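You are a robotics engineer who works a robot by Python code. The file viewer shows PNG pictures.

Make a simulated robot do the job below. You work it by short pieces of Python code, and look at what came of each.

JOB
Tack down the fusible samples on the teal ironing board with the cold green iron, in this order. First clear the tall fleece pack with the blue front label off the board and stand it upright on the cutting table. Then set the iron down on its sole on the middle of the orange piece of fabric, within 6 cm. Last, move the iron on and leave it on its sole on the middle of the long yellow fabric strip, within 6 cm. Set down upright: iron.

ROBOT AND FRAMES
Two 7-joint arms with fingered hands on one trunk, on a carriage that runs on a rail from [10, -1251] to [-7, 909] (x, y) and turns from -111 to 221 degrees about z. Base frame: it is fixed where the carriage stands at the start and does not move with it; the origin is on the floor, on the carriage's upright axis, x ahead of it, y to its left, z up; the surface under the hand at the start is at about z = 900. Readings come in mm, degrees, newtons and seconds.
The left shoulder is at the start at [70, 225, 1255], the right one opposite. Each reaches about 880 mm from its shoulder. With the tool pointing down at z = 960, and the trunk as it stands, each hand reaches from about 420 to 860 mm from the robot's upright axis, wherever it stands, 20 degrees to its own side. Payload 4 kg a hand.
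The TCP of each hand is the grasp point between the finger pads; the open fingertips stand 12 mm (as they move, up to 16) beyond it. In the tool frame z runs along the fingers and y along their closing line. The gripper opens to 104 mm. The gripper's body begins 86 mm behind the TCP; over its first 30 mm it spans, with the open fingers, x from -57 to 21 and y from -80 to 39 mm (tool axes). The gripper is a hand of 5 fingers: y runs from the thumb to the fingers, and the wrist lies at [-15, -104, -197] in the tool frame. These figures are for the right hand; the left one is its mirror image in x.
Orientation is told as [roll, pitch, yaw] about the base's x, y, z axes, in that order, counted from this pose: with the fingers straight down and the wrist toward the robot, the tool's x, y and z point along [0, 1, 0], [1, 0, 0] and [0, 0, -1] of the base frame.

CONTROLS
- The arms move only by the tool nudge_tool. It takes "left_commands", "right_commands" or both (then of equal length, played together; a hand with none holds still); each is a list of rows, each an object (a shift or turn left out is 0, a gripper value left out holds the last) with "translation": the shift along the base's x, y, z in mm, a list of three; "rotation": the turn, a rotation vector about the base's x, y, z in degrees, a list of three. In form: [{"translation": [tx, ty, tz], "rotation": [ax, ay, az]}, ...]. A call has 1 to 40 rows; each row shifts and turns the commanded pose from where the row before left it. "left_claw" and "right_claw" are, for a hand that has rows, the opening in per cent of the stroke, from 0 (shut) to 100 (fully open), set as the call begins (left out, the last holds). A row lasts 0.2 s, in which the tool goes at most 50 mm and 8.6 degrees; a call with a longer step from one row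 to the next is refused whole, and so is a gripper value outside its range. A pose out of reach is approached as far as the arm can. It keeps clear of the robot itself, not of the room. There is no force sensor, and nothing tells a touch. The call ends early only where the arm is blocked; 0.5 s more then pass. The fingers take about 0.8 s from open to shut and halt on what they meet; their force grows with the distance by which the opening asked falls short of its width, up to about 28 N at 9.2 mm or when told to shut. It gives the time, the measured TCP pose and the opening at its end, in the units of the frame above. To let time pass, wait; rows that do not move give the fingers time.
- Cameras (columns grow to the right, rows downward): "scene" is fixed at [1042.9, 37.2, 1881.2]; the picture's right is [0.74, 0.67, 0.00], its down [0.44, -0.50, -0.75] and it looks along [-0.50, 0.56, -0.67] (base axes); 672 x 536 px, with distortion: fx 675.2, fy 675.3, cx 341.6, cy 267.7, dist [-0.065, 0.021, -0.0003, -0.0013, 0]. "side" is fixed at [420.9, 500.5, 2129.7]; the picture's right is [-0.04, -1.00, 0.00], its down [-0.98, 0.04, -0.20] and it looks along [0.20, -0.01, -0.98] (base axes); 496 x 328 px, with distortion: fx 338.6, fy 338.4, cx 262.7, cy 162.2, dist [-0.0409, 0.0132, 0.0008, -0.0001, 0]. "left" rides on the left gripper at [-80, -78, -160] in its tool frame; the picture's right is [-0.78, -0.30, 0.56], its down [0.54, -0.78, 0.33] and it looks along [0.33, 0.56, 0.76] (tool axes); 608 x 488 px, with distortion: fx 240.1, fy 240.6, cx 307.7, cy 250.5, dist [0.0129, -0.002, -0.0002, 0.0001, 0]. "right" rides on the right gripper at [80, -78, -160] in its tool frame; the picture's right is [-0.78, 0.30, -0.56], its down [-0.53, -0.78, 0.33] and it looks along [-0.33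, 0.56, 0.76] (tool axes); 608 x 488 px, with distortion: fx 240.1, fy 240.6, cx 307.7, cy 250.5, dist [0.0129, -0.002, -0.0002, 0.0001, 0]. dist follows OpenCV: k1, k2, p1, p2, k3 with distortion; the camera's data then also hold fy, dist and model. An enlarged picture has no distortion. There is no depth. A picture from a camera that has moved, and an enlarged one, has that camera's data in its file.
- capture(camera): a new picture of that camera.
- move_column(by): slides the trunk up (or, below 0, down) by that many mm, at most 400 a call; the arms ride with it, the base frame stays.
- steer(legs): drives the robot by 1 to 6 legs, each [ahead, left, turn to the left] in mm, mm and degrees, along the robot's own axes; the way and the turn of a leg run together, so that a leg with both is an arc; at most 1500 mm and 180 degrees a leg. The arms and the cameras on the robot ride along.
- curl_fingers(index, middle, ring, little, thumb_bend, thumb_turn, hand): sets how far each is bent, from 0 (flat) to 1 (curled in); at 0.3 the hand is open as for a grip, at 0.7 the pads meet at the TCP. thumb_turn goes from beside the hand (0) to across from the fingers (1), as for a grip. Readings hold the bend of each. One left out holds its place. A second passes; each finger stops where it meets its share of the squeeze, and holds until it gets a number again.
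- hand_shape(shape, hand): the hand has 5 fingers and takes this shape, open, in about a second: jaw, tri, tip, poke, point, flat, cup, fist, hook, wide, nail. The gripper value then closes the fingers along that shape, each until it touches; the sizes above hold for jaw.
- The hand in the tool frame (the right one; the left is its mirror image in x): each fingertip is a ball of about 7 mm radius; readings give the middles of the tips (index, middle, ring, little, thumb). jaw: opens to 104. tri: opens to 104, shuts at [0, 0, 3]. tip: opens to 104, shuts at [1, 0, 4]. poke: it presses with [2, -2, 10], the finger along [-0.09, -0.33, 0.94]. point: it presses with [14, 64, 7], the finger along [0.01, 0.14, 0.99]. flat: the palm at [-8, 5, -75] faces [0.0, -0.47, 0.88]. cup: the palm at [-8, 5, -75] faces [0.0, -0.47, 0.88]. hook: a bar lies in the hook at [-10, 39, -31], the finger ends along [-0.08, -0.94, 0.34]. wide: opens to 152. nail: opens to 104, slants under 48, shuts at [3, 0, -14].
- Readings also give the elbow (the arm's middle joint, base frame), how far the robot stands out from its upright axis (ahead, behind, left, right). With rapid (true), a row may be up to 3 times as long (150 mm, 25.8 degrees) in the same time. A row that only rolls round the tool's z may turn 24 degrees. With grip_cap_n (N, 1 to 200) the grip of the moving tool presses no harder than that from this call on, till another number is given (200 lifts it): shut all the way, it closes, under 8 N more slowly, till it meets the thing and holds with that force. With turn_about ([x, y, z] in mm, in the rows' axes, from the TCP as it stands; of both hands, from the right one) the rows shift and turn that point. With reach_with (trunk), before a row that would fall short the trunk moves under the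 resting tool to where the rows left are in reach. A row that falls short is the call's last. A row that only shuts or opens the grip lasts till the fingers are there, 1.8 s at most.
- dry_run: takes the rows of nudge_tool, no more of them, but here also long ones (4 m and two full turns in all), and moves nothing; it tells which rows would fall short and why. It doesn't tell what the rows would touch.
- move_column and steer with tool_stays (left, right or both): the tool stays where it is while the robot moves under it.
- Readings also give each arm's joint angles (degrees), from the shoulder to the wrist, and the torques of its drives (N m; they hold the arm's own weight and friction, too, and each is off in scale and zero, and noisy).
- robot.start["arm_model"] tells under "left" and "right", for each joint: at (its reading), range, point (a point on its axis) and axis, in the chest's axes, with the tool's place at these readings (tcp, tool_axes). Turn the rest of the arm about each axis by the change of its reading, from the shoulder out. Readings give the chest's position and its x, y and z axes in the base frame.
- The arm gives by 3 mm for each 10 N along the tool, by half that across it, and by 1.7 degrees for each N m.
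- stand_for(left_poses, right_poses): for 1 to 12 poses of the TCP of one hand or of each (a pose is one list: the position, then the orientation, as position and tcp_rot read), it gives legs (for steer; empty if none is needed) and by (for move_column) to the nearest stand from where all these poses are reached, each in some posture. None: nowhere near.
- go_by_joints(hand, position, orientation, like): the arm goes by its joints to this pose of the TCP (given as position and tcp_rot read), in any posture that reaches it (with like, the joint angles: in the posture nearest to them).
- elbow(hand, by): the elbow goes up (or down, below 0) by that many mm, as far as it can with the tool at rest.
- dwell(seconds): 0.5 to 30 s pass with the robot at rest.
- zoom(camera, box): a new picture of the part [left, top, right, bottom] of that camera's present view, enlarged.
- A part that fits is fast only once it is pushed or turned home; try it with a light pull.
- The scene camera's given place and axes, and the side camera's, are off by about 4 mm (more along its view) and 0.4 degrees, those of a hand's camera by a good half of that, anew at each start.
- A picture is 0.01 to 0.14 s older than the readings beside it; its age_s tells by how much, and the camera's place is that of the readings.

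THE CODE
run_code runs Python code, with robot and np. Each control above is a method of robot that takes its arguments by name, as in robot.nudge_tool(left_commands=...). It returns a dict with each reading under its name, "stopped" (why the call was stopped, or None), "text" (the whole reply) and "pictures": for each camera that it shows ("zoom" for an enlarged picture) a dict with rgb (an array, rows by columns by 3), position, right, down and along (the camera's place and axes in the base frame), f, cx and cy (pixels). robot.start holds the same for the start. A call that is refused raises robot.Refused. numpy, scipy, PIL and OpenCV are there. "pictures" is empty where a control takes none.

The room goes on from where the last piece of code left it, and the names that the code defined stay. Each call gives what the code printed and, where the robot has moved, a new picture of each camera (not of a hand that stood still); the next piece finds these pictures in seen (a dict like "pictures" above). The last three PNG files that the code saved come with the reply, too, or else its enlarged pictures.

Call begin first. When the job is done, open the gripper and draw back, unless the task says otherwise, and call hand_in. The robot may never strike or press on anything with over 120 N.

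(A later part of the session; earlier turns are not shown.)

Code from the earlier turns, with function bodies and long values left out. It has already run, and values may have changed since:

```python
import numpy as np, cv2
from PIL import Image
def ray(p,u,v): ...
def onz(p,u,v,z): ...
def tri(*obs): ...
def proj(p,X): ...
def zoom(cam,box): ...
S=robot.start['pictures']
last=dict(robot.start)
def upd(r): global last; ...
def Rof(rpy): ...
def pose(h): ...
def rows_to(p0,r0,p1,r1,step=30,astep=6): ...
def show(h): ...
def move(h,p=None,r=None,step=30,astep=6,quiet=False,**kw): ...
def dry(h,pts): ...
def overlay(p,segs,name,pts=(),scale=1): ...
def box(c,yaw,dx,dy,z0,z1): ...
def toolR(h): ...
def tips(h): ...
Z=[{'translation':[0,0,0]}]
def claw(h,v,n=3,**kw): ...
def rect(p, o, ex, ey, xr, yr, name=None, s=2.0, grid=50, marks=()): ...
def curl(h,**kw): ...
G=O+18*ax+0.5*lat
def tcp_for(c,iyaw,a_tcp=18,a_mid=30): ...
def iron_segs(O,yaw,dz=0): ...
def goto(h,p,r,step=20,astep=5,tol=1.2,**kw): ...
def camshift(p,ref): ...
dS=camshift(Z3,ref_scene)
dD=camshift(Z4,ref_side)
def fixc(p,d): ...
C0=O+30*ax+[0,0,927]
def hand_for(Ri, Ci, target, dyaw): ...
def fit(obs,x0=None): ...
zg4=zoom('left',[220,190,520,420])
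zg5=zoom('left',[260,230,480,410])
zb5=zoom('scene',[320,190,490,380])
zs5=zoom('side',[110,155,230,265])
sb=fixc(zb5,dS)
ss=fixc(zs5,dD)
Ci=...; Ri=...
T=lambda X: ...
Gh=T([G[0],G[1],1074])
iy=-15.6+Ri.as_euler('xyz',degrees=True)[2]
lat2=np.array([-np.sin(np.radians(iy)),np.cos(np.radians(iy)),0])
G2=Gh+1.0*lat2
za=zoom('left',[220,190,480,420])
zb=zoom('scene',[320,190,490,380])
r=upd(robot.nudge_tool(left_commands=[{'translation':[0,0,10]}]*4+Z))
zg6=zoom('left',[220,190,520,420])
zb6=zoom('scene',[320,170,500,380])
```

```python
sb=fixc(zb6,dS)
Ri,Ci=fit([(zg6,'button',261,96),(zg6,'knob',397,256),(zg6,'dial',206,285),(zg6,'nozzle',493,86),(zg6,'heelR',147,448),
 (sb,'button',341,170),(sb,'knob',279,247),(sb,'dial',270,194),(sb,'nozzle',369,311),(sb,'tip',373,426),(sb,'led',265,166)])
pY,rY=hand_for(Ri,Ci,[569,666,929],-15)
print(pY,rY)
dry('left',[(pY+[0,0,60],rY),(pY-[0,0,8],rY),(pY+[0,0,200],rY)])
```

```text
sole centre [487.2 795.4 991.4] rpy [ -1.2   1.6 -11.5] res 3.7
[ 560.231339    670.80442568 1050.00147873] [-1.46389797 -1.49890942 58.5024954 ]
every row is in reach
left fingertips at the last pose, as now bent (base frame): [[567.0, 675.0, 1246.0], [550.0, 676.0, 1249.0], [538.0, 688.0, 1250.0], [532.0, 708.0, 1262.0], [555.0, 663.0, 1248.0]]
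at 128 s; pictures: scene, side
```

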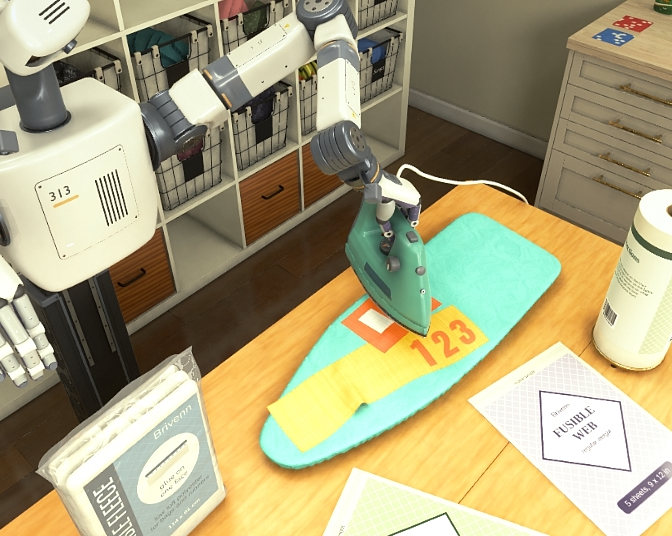

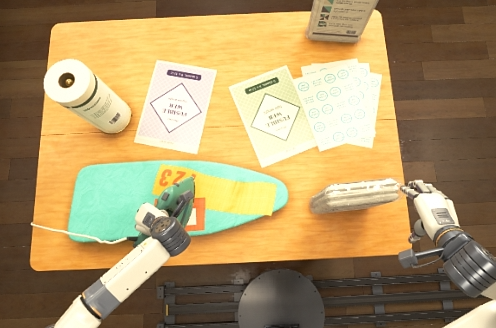

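```python
move('left',pY+[0,0,62],rY,step=9,astep=2)
print(last['left_fingertips'])
move('left',pY+[0,0,35],rY,step=8,astep=2)
zg7=zoom('left',[220,190,520,420]); Image.fromarray(zg7['rgb']).save('b.png')
zb7=zoom('scene',[290,220,470,440]); Image.fromarray(zb7['rgb']).save('c.png')
zs7=zoom('side',[140,140,280,250]); Image.fromarray(zs7['rgb']).save('a.png')
```

```text
left pos [559.2, 667.7, 1112.7] rot [-1.3, -1.6, 58.5] gap 5.3 elbow [304.0, 823.3, 1423.8] q [-52.3, 146.0, 49.9, 107.3, 81.4, -85.9, 124.3] tau [21.43, 2.99, 8.27, -4.64, -2.12, -0.92, 0.16] stopped None t 132.7
[[-3.6, 8.4, 3.9], [11.0, -0.4, -0.1], [27.0, 4.4, -1.1], [43.1, 18.0, -12.7], [-0.2, -6.3, 1.4]]
left pos [560.4, 672.9, 1084.8] rot [-1.2, -1.7, 58.6] gap 5.3 elbow [312.1, 825.1, 1408.7] q [-55.6, 145.6, 49.4, 107.7, 78.3, -85.0, 126.4] tau [20.39, 1.72, 7.42, -4.98, -2.1, -0.94, 0.06] stopped None t 134.2
at 134 s; pictures: scene, left, side, b.png, c.png, a.png
```

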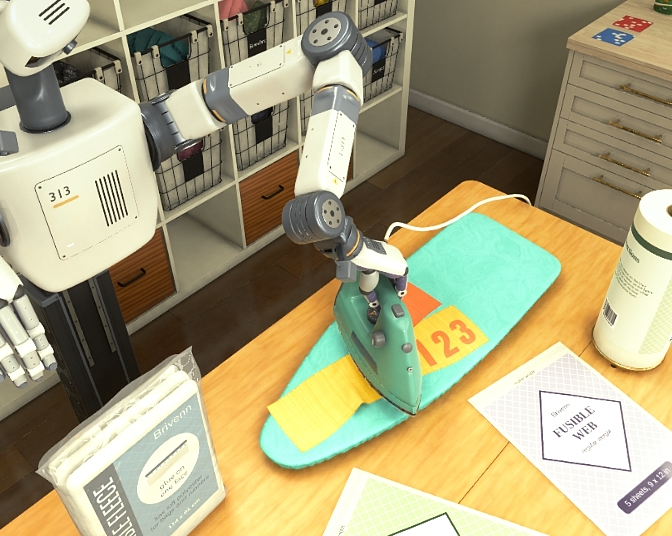

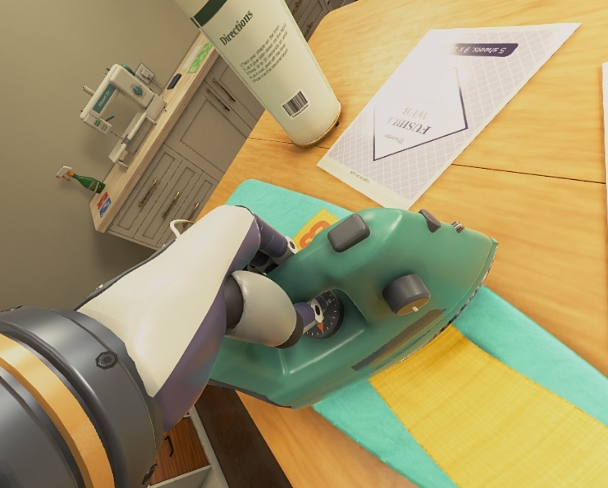

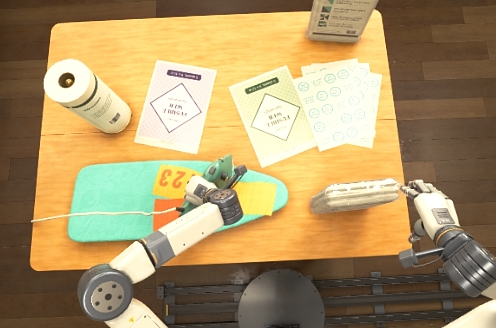

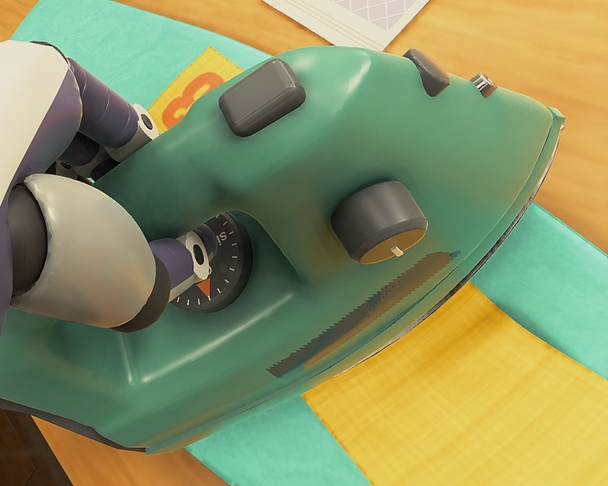

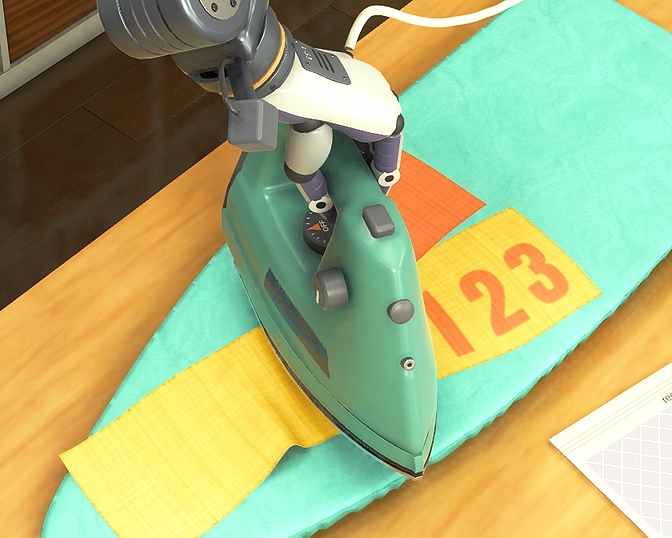

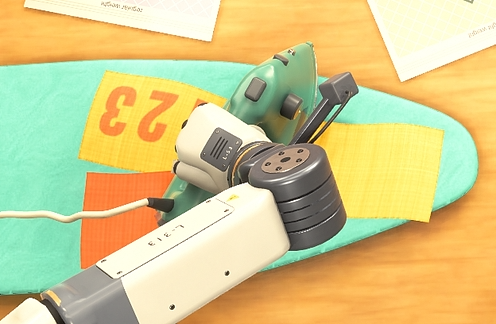

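```python
sb=fixc(zb7,dS);ss=fixc(zs7,dD)
Ri,Ci=fit([(zg7,'button',262,94),(zg7,'knob',396,252),(zg7,'dial',205,286),(zg7,'nozzle',483,83),(zg7,'heelR',146,453),
 (sb,'button',378,219),(sb,'knob',318,296),(sb,'dial',315,228),(sb,'nozzle',410,365),(sb,'tip',418,477),
 (ss,'button',256,88),(ss,'nozzle',292,53),(ss,'tip',311,42)])
pY,rY=hand_for(Ri,Ci,[569,666,929],Ri.as_euler('xyz',degrees=True)[2])
print(pY,rY)
dry('left',[(pY+[0,0,12],rY),(pY-[0,0,8],rY),(pY+[0,0,200],rY)])
```

```text
sole centre [568.8 669.8 964.8] rpy [  1.4   0.5 -13.6] res 3.7
[ 560.35131145  672.21736312 1048.89962633] [-2.08798438 -0.49390424 58.62291593]
every row is in reach
left fingertips at the last pose, as now bent (base frame): [[568.0, 677.0, 1245.0], [551.0, 677.0, 1248.0], [539.0, 689.0, 1250.0], [532.0, 709.0, 1260.0], [556.0, 666.0, 1247.0]]
at 134 s; pictures: scene, side
```

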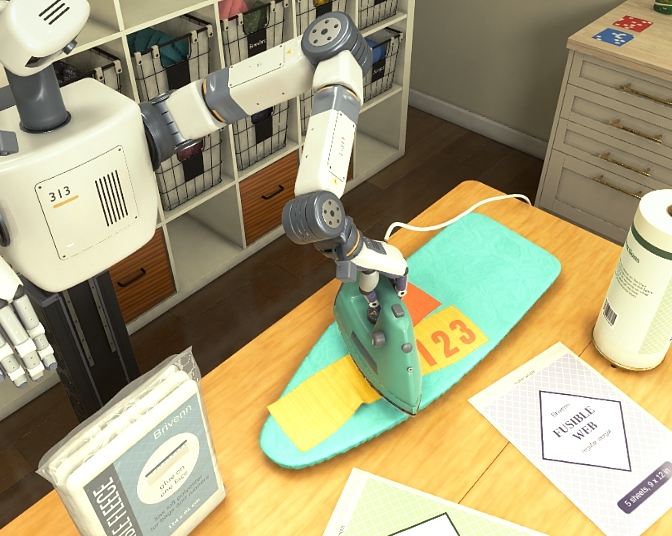

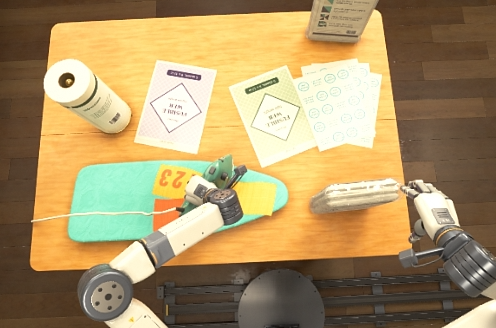

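```python
move('left',pY+[0,0,12],rY,step=6,astep=1)
t0=last['left_joint torques'][4]
for i in range(6):
    r=upd(robot.nudge_tool(left_commands=[{'translation':[0,0,-1.75]}]*2+Z));show('left')
    if r['left_joint torques'][4]>-1.15 or r['left_position'][2]<1044: break
```

```text
left pos [560.7, 671.0, 1059.3] rot [-2.2, -0.4, 58.5] gap 5.3 elbow [318.3, 829.3, 1394.2] q [-58.0, 145.2, 48.5, 108.0, 76.2, -82.1, 128.6] tau [21.18, 2.6, 7.43, -4.6, -1.92, -0.9, 0.04] stopped None t 135.6
left pos [560.6, 671.8, 1056.4] rot [-2.2, -0.4, 58.5] gap 5.1 elbow [320.8, 828.2, 1396.1] q [-58.3, 145.3, 48.3, 108.1, 76.0, -81.9, 129.0] tau [21.5, 1.82, 7.63, -3.86, -1.93, -0.99, 0.19] stopped None t 136.7
left pos [560.5, 671.7, 1053.9] rot [-2.2, -0.4, 58.5] gap 4.6 elbow [320.9, 828.0, 1392.1] q [-58.6, 145.3, 48.1, 108.1, 75.7, -81.7, 129.3] tau [21.13, 2.01, 7.52, -3.6, -1.9, -1.01, 0.1] stopped None t 138.0
left pos [559.5, 671.8, 1050.1] rot [-2.3, -0.4, 58.5] gap 4.9 elbow [322.0, 827.3, 1392.3] q [-59.0, 145.4, 47.9, 108.1, 75.3, -81.4, 129.7] tau [21.18, 2.7, 8.16, -4.09, -1.75, -0.94, 0.11] stopped None t 139.1
left pos [558.8, 671.3, 1048.7] rot [-2.3, -0.4, 58.5] gap 4.9 elbow [322.2, 824.5, 1392.3] q [-59.1, 145.4, 47.8, 108.2, 75.2, -81.2, 129.9] tau [17.92, 2.2, 6.31, -3.25, -1.19, -0.76, 0.12] stopped None t 140.1
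left pos [560.1, 670.5, 1048.1] rot [-2.3, -0.5, 58.6] gap 4.9 elbow [322.2, 824.5, 1392.3] q [-59.2, 145.5, 47.7, 108.0, 75.0, -81.2, 130.0] tau [15.03, 2.35, 4.31, -1.93, -0.35, -0.12, -0.04] stopped None t 140.8
at 141 s; pictures: scene, left, side
```

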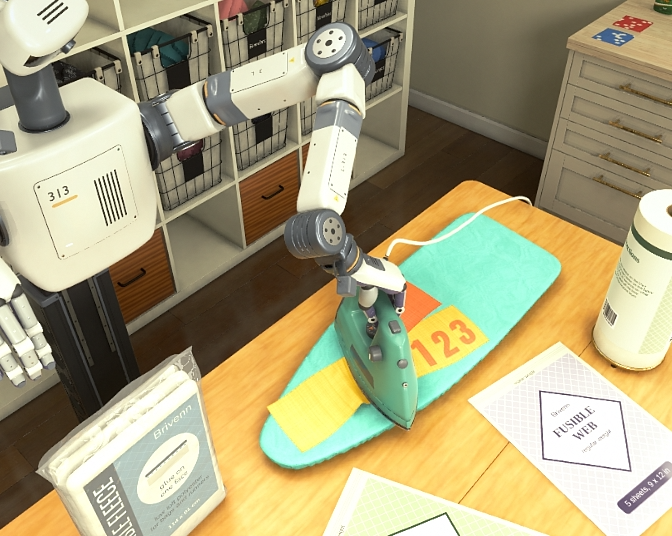

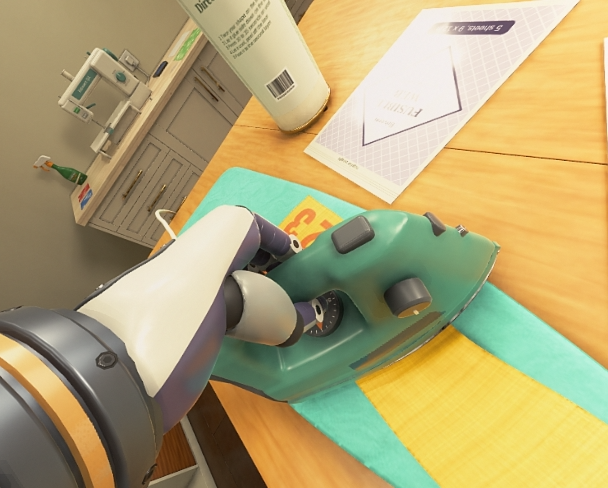

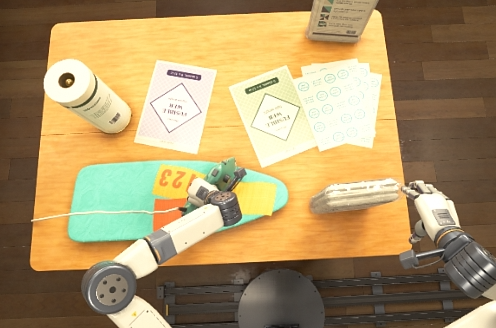

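```python
r=upd(robot.nudge_tool(left_commands=[{'translation':[0,0,1.5]}]+Z));show('left')
claw('left',35,3)
claw('left',85,3)
show('left')
zg8=zoom('left',[220,190,520,420]); Image.fromarray(zg8['rgb']).save('b.png')
zb8=zoom('scene',[290,230,470,450]); Image.fromarray(zb8['rgb']).save('c.png')
```

```text
left pos [559.9, 670.6, 1048.1] rot [-2.2, -0.5, 58.5] gap 4.5 elbow [322.2, 824.5, 1392.3] q [-59.1, 145.5, 47.7, 108.2, 75.1, -81.2, 129.9] tau [15.88, 1.44, 4.38, -1.79, -0.24, -0.51, -0.08] stopped None t 141.4
gap 37.4 bend [0.56, 0.57, 0.56, 0.56, 0.56, 1.0] tips [[-4.9, 25.6, 4.8], [11.3, 24.9, 3.2], [27.3, 25.1, -0.2], [41.7, 27.7, -11.6], [-0.1, -26.3, 2.6]] None
gap 89.4 bend [0.35, 0.36, 0.36, 0.36, 0.36, 0.98] tips [[-6.4, 51.3, 3.8], [11.0, 50.6, 3.6], [27.2, 51.2, 0.1], [42.7, 51.6, -16.3], [0.0, -52.4, 2.5]] None
left pos [560.4, 671.5, 1044.4] rot [-2.2, -0.6, 58.5] gap 89.4 elbow [322.8, 823.8, 1391.4] q [-59.6, 145.7, 47.4, 107.9, 74.7, -80.9, 130.2] tau [15.85, 1.71, 4.14, -2.24, -0.7, -0.3, -0.03] stopped None t 145.0
at 145 s; pictures: scene, left, side, b.png, c.png
```

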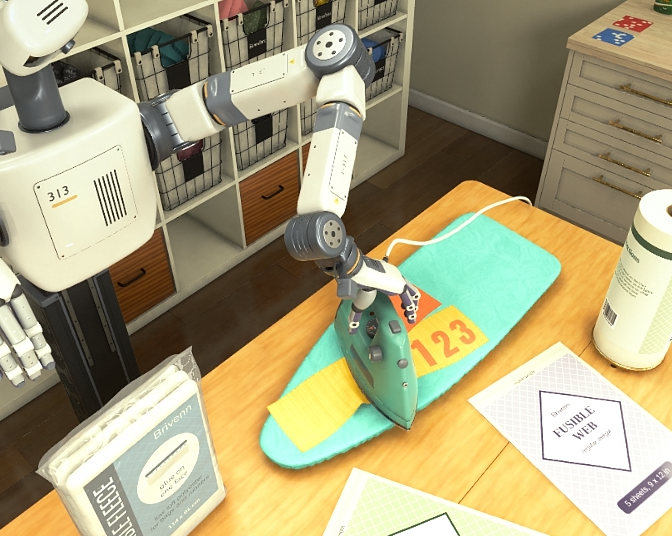

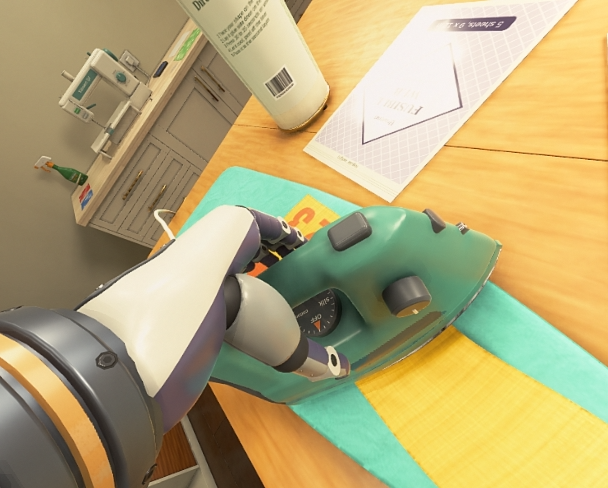

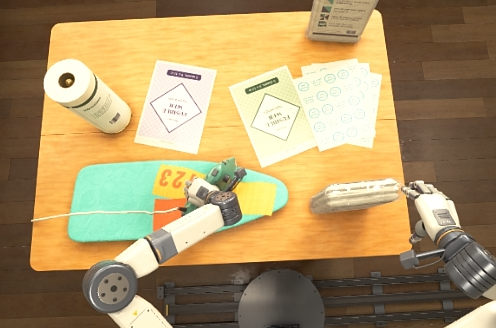

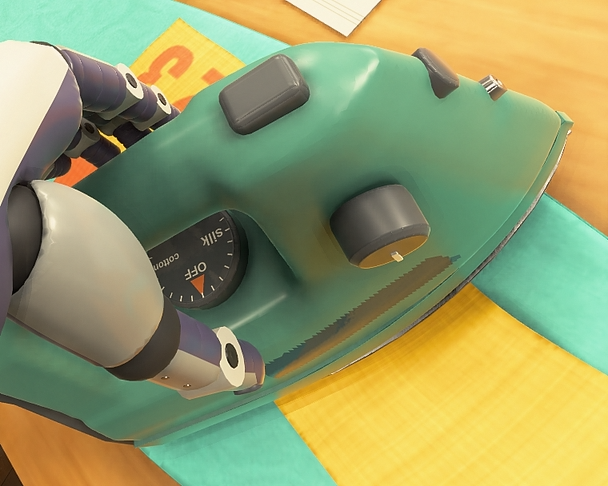

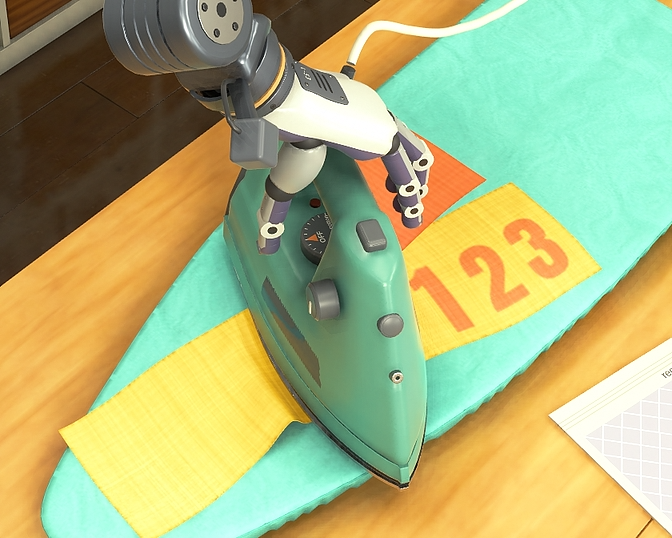

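```python
p,r=pose('left')
move('left',p+[0,0,75],r,step=12)
move('left',p+[0,0,200],[0,0,r[2]],step=25,left_claw=100)
zg9=zoom('left',[280,230,520,430])
move('left',[400,900,1320],[0,0,10],step=30)
upd(robot.dwell(seconds=10))
zb9=zoom('scene',[290,240,470,450]); Image.fromarray(zb9['rgb']).save('c.png')
zs9=zoom('side',[140,140,290,250]); Image.fromarray(zs9['rgb']).save('a.png')
Image.fromarray(zg9['rgb']).save('b.png')
```

```text
left pos [560.0, 671.8, 1119.4] rot [-2.2, -0.6, 58.6] gap 89.4 elbow [298.4, 829.5, 1423.4] q [-51.5, 144.8, 50.0, 106.9, 82.0, -85.2, 123.1] tau [15.66, 2.1, 4.81, -2.91, -0.63, -0.33, -0.01] stopped None t 146.9
left pos [560.8, 670.9, 1244.3] rot [-0.1, 0.1, 58.6] gap 99.0 elbow [270.5, 820.7, 1463.1] q [-42.1, 146.2, 55.9, 97.0, 92.6, -95.3, 108.0] tau [14.43, 3.2, 4.26, -3.88, -0.91, -0.12, 0.08] stopped None t 148.7
left pos [399.0, 900.2, 1320.3] rot [0.4, -0.2, 10.0] gap 99.0 elbow [83.4, 986.5, 1288.4] q [-10.5, 93.6, 58.5, 106.5, 89.6, -102.0, 26.6] tau [6.01, 13.01, 4.02, -0.96, -0.48, 0.74, 0.06] stopped None t 151.2
at 161 s; pictures: scene, left, side, c.png, a.png, b.png
```

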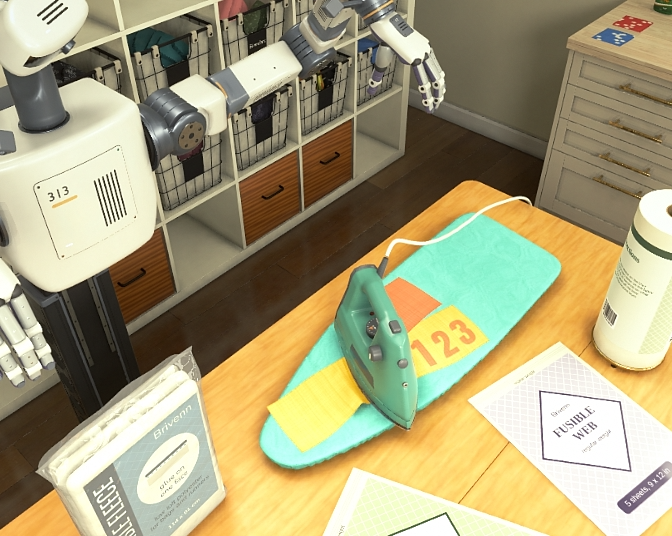

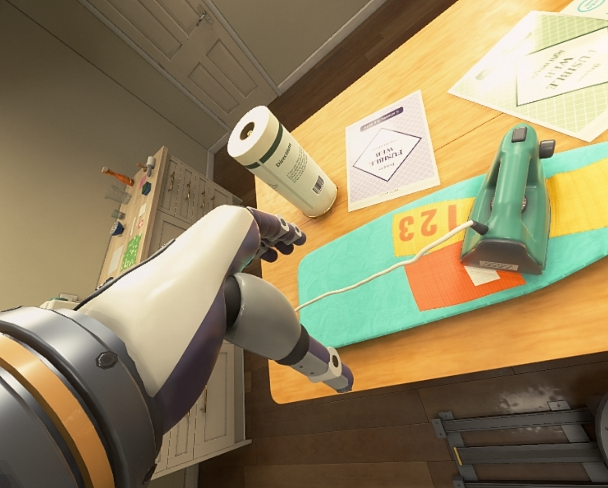

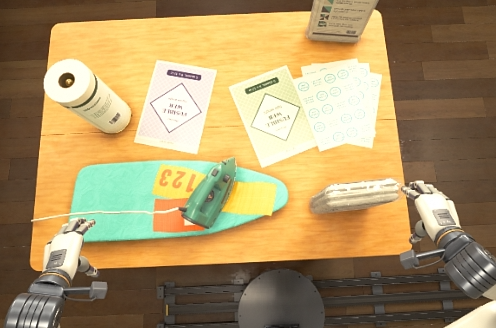

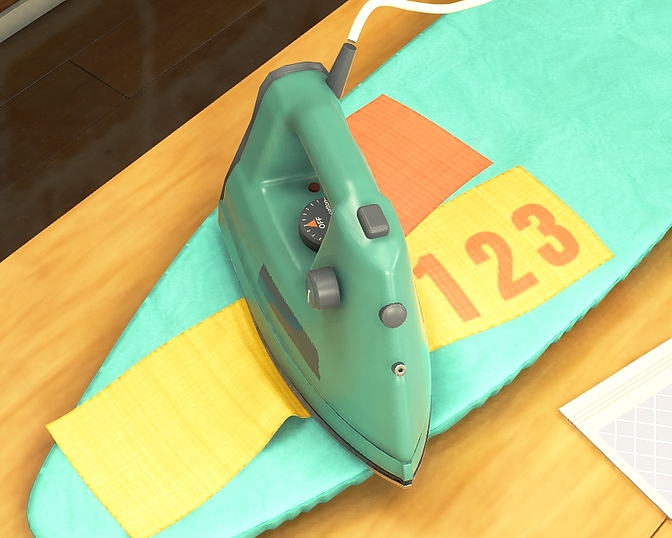

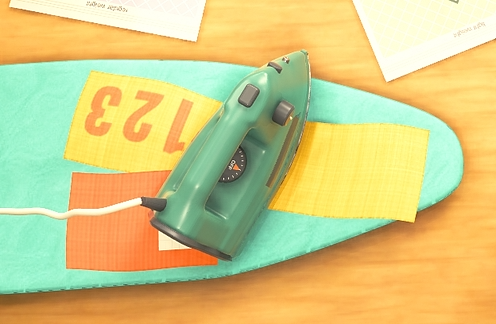

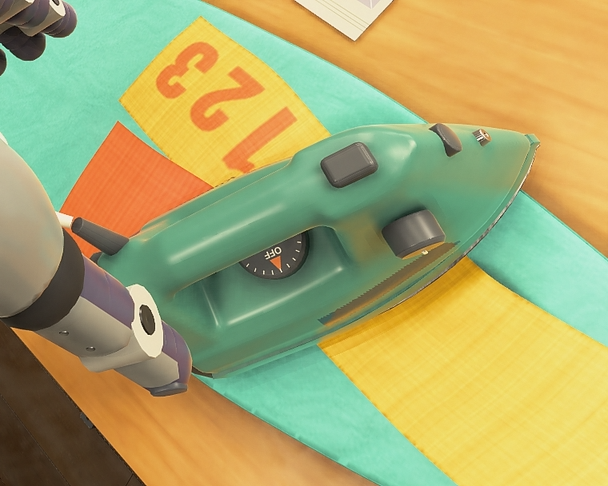

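```python
sb=fixc(zb9,dS);ss=fixc(zs9,dD)
Ri,Ci=fit([(zg9,'button',348,163),(zg9,'knob',425,253),(zg9,'dial',276,263),(zg9,'nozzle',482,135),(zg9,'heelR',213,378),
 (sb,'button',373,219),(sb,'knob',310,296),(sb,'dial',313,224),(sb,'nozzle',400,370),(sb,'tip',407,486),(sb,'led',314,187),
 (ss,'button',249,95),(ss,'nozzle',286,60),(ss,'tip',304,51),(ss,'dial',236,168),(ss,'heelR',231,260)],x0=np.r_[0,0,-25,np.array([569,666,929])-C0])
cs=np.array([onz(ss,u,v,928) for u,v in ((90,71),(65,158),(414,222),(429,129))]);print(cs.round(),cs.mean(0).round())
print('offset to strip middle',np.linalg.norm(Ci[:2]-cs.mean(0)[:2]).round(1),np.linalg.norm(Ci[:2]-[569,666]).round(1))
move('right',[400,-20,1380],[0,0,0],step=25)
upd(robot.dwell(seconds=2))
now=robot.capture(camera='side')['pictures']['side']
Image.fromarray(cv2.resize(np.hstack([S['side']['rgb'],now['rgb']]),None,fx=1.5,fy=1.5,interpolation=cv2.INTER_CUBIC)).save('a.png')
```

```text
sole centre [569.7 665.2 929.8] rpy [  0.3  -0.1 -15.5] res 4.5
[[674. 858. 928.]
 [567. 886. 928.]
 [474. 466. 928.]
 [586. 443. 928.]] [575. 663. 928.]
offset to strip middle 5.9 1.0
right pos [401.6, -19.5, 1379.5] rot [0.1, -0.1, 0.2] gap 103.4 elbow [144.6, -130.0, 1309.4] q [118.8, 76.6, -59.6, 99.2, -88.0, 112.3, -157.6] tau [7.56, -5.64, 3.44, 0.24, -0.5, -0.79, 0.09] stopped None t 163.3
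at 165 s; pictures: scene, right, side, a.png
```

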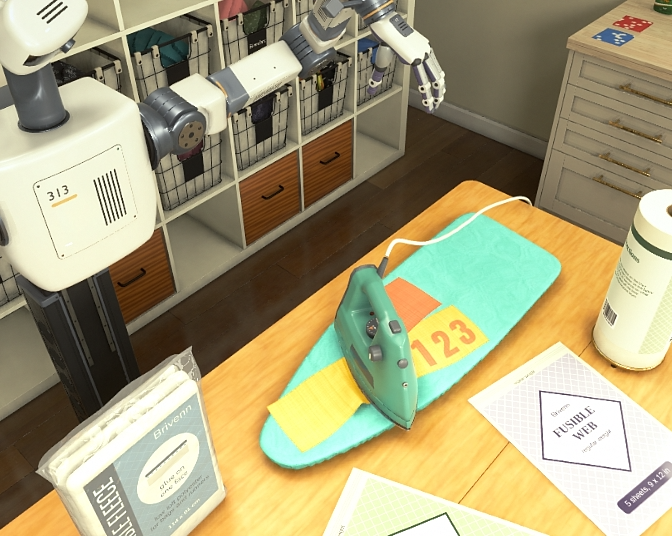

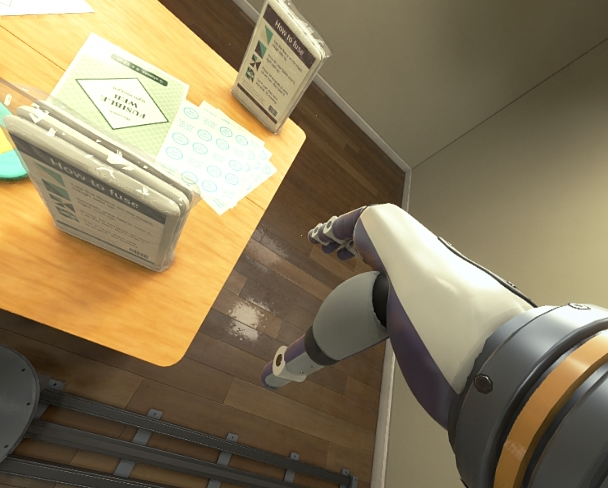

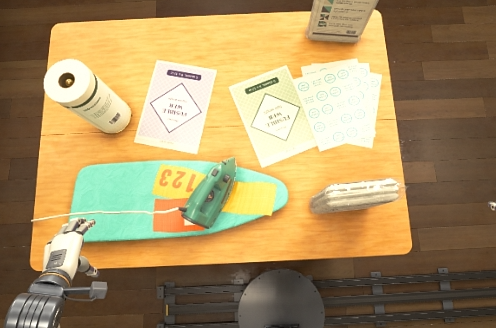

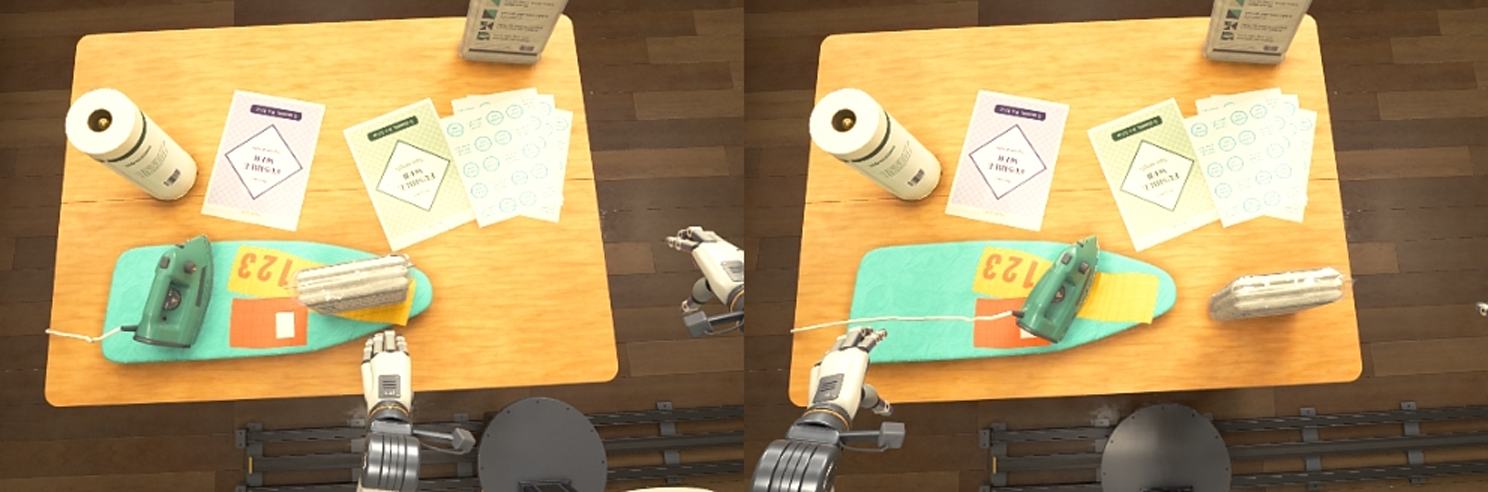

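Request:
hand_in()

```text
Handed in.
```

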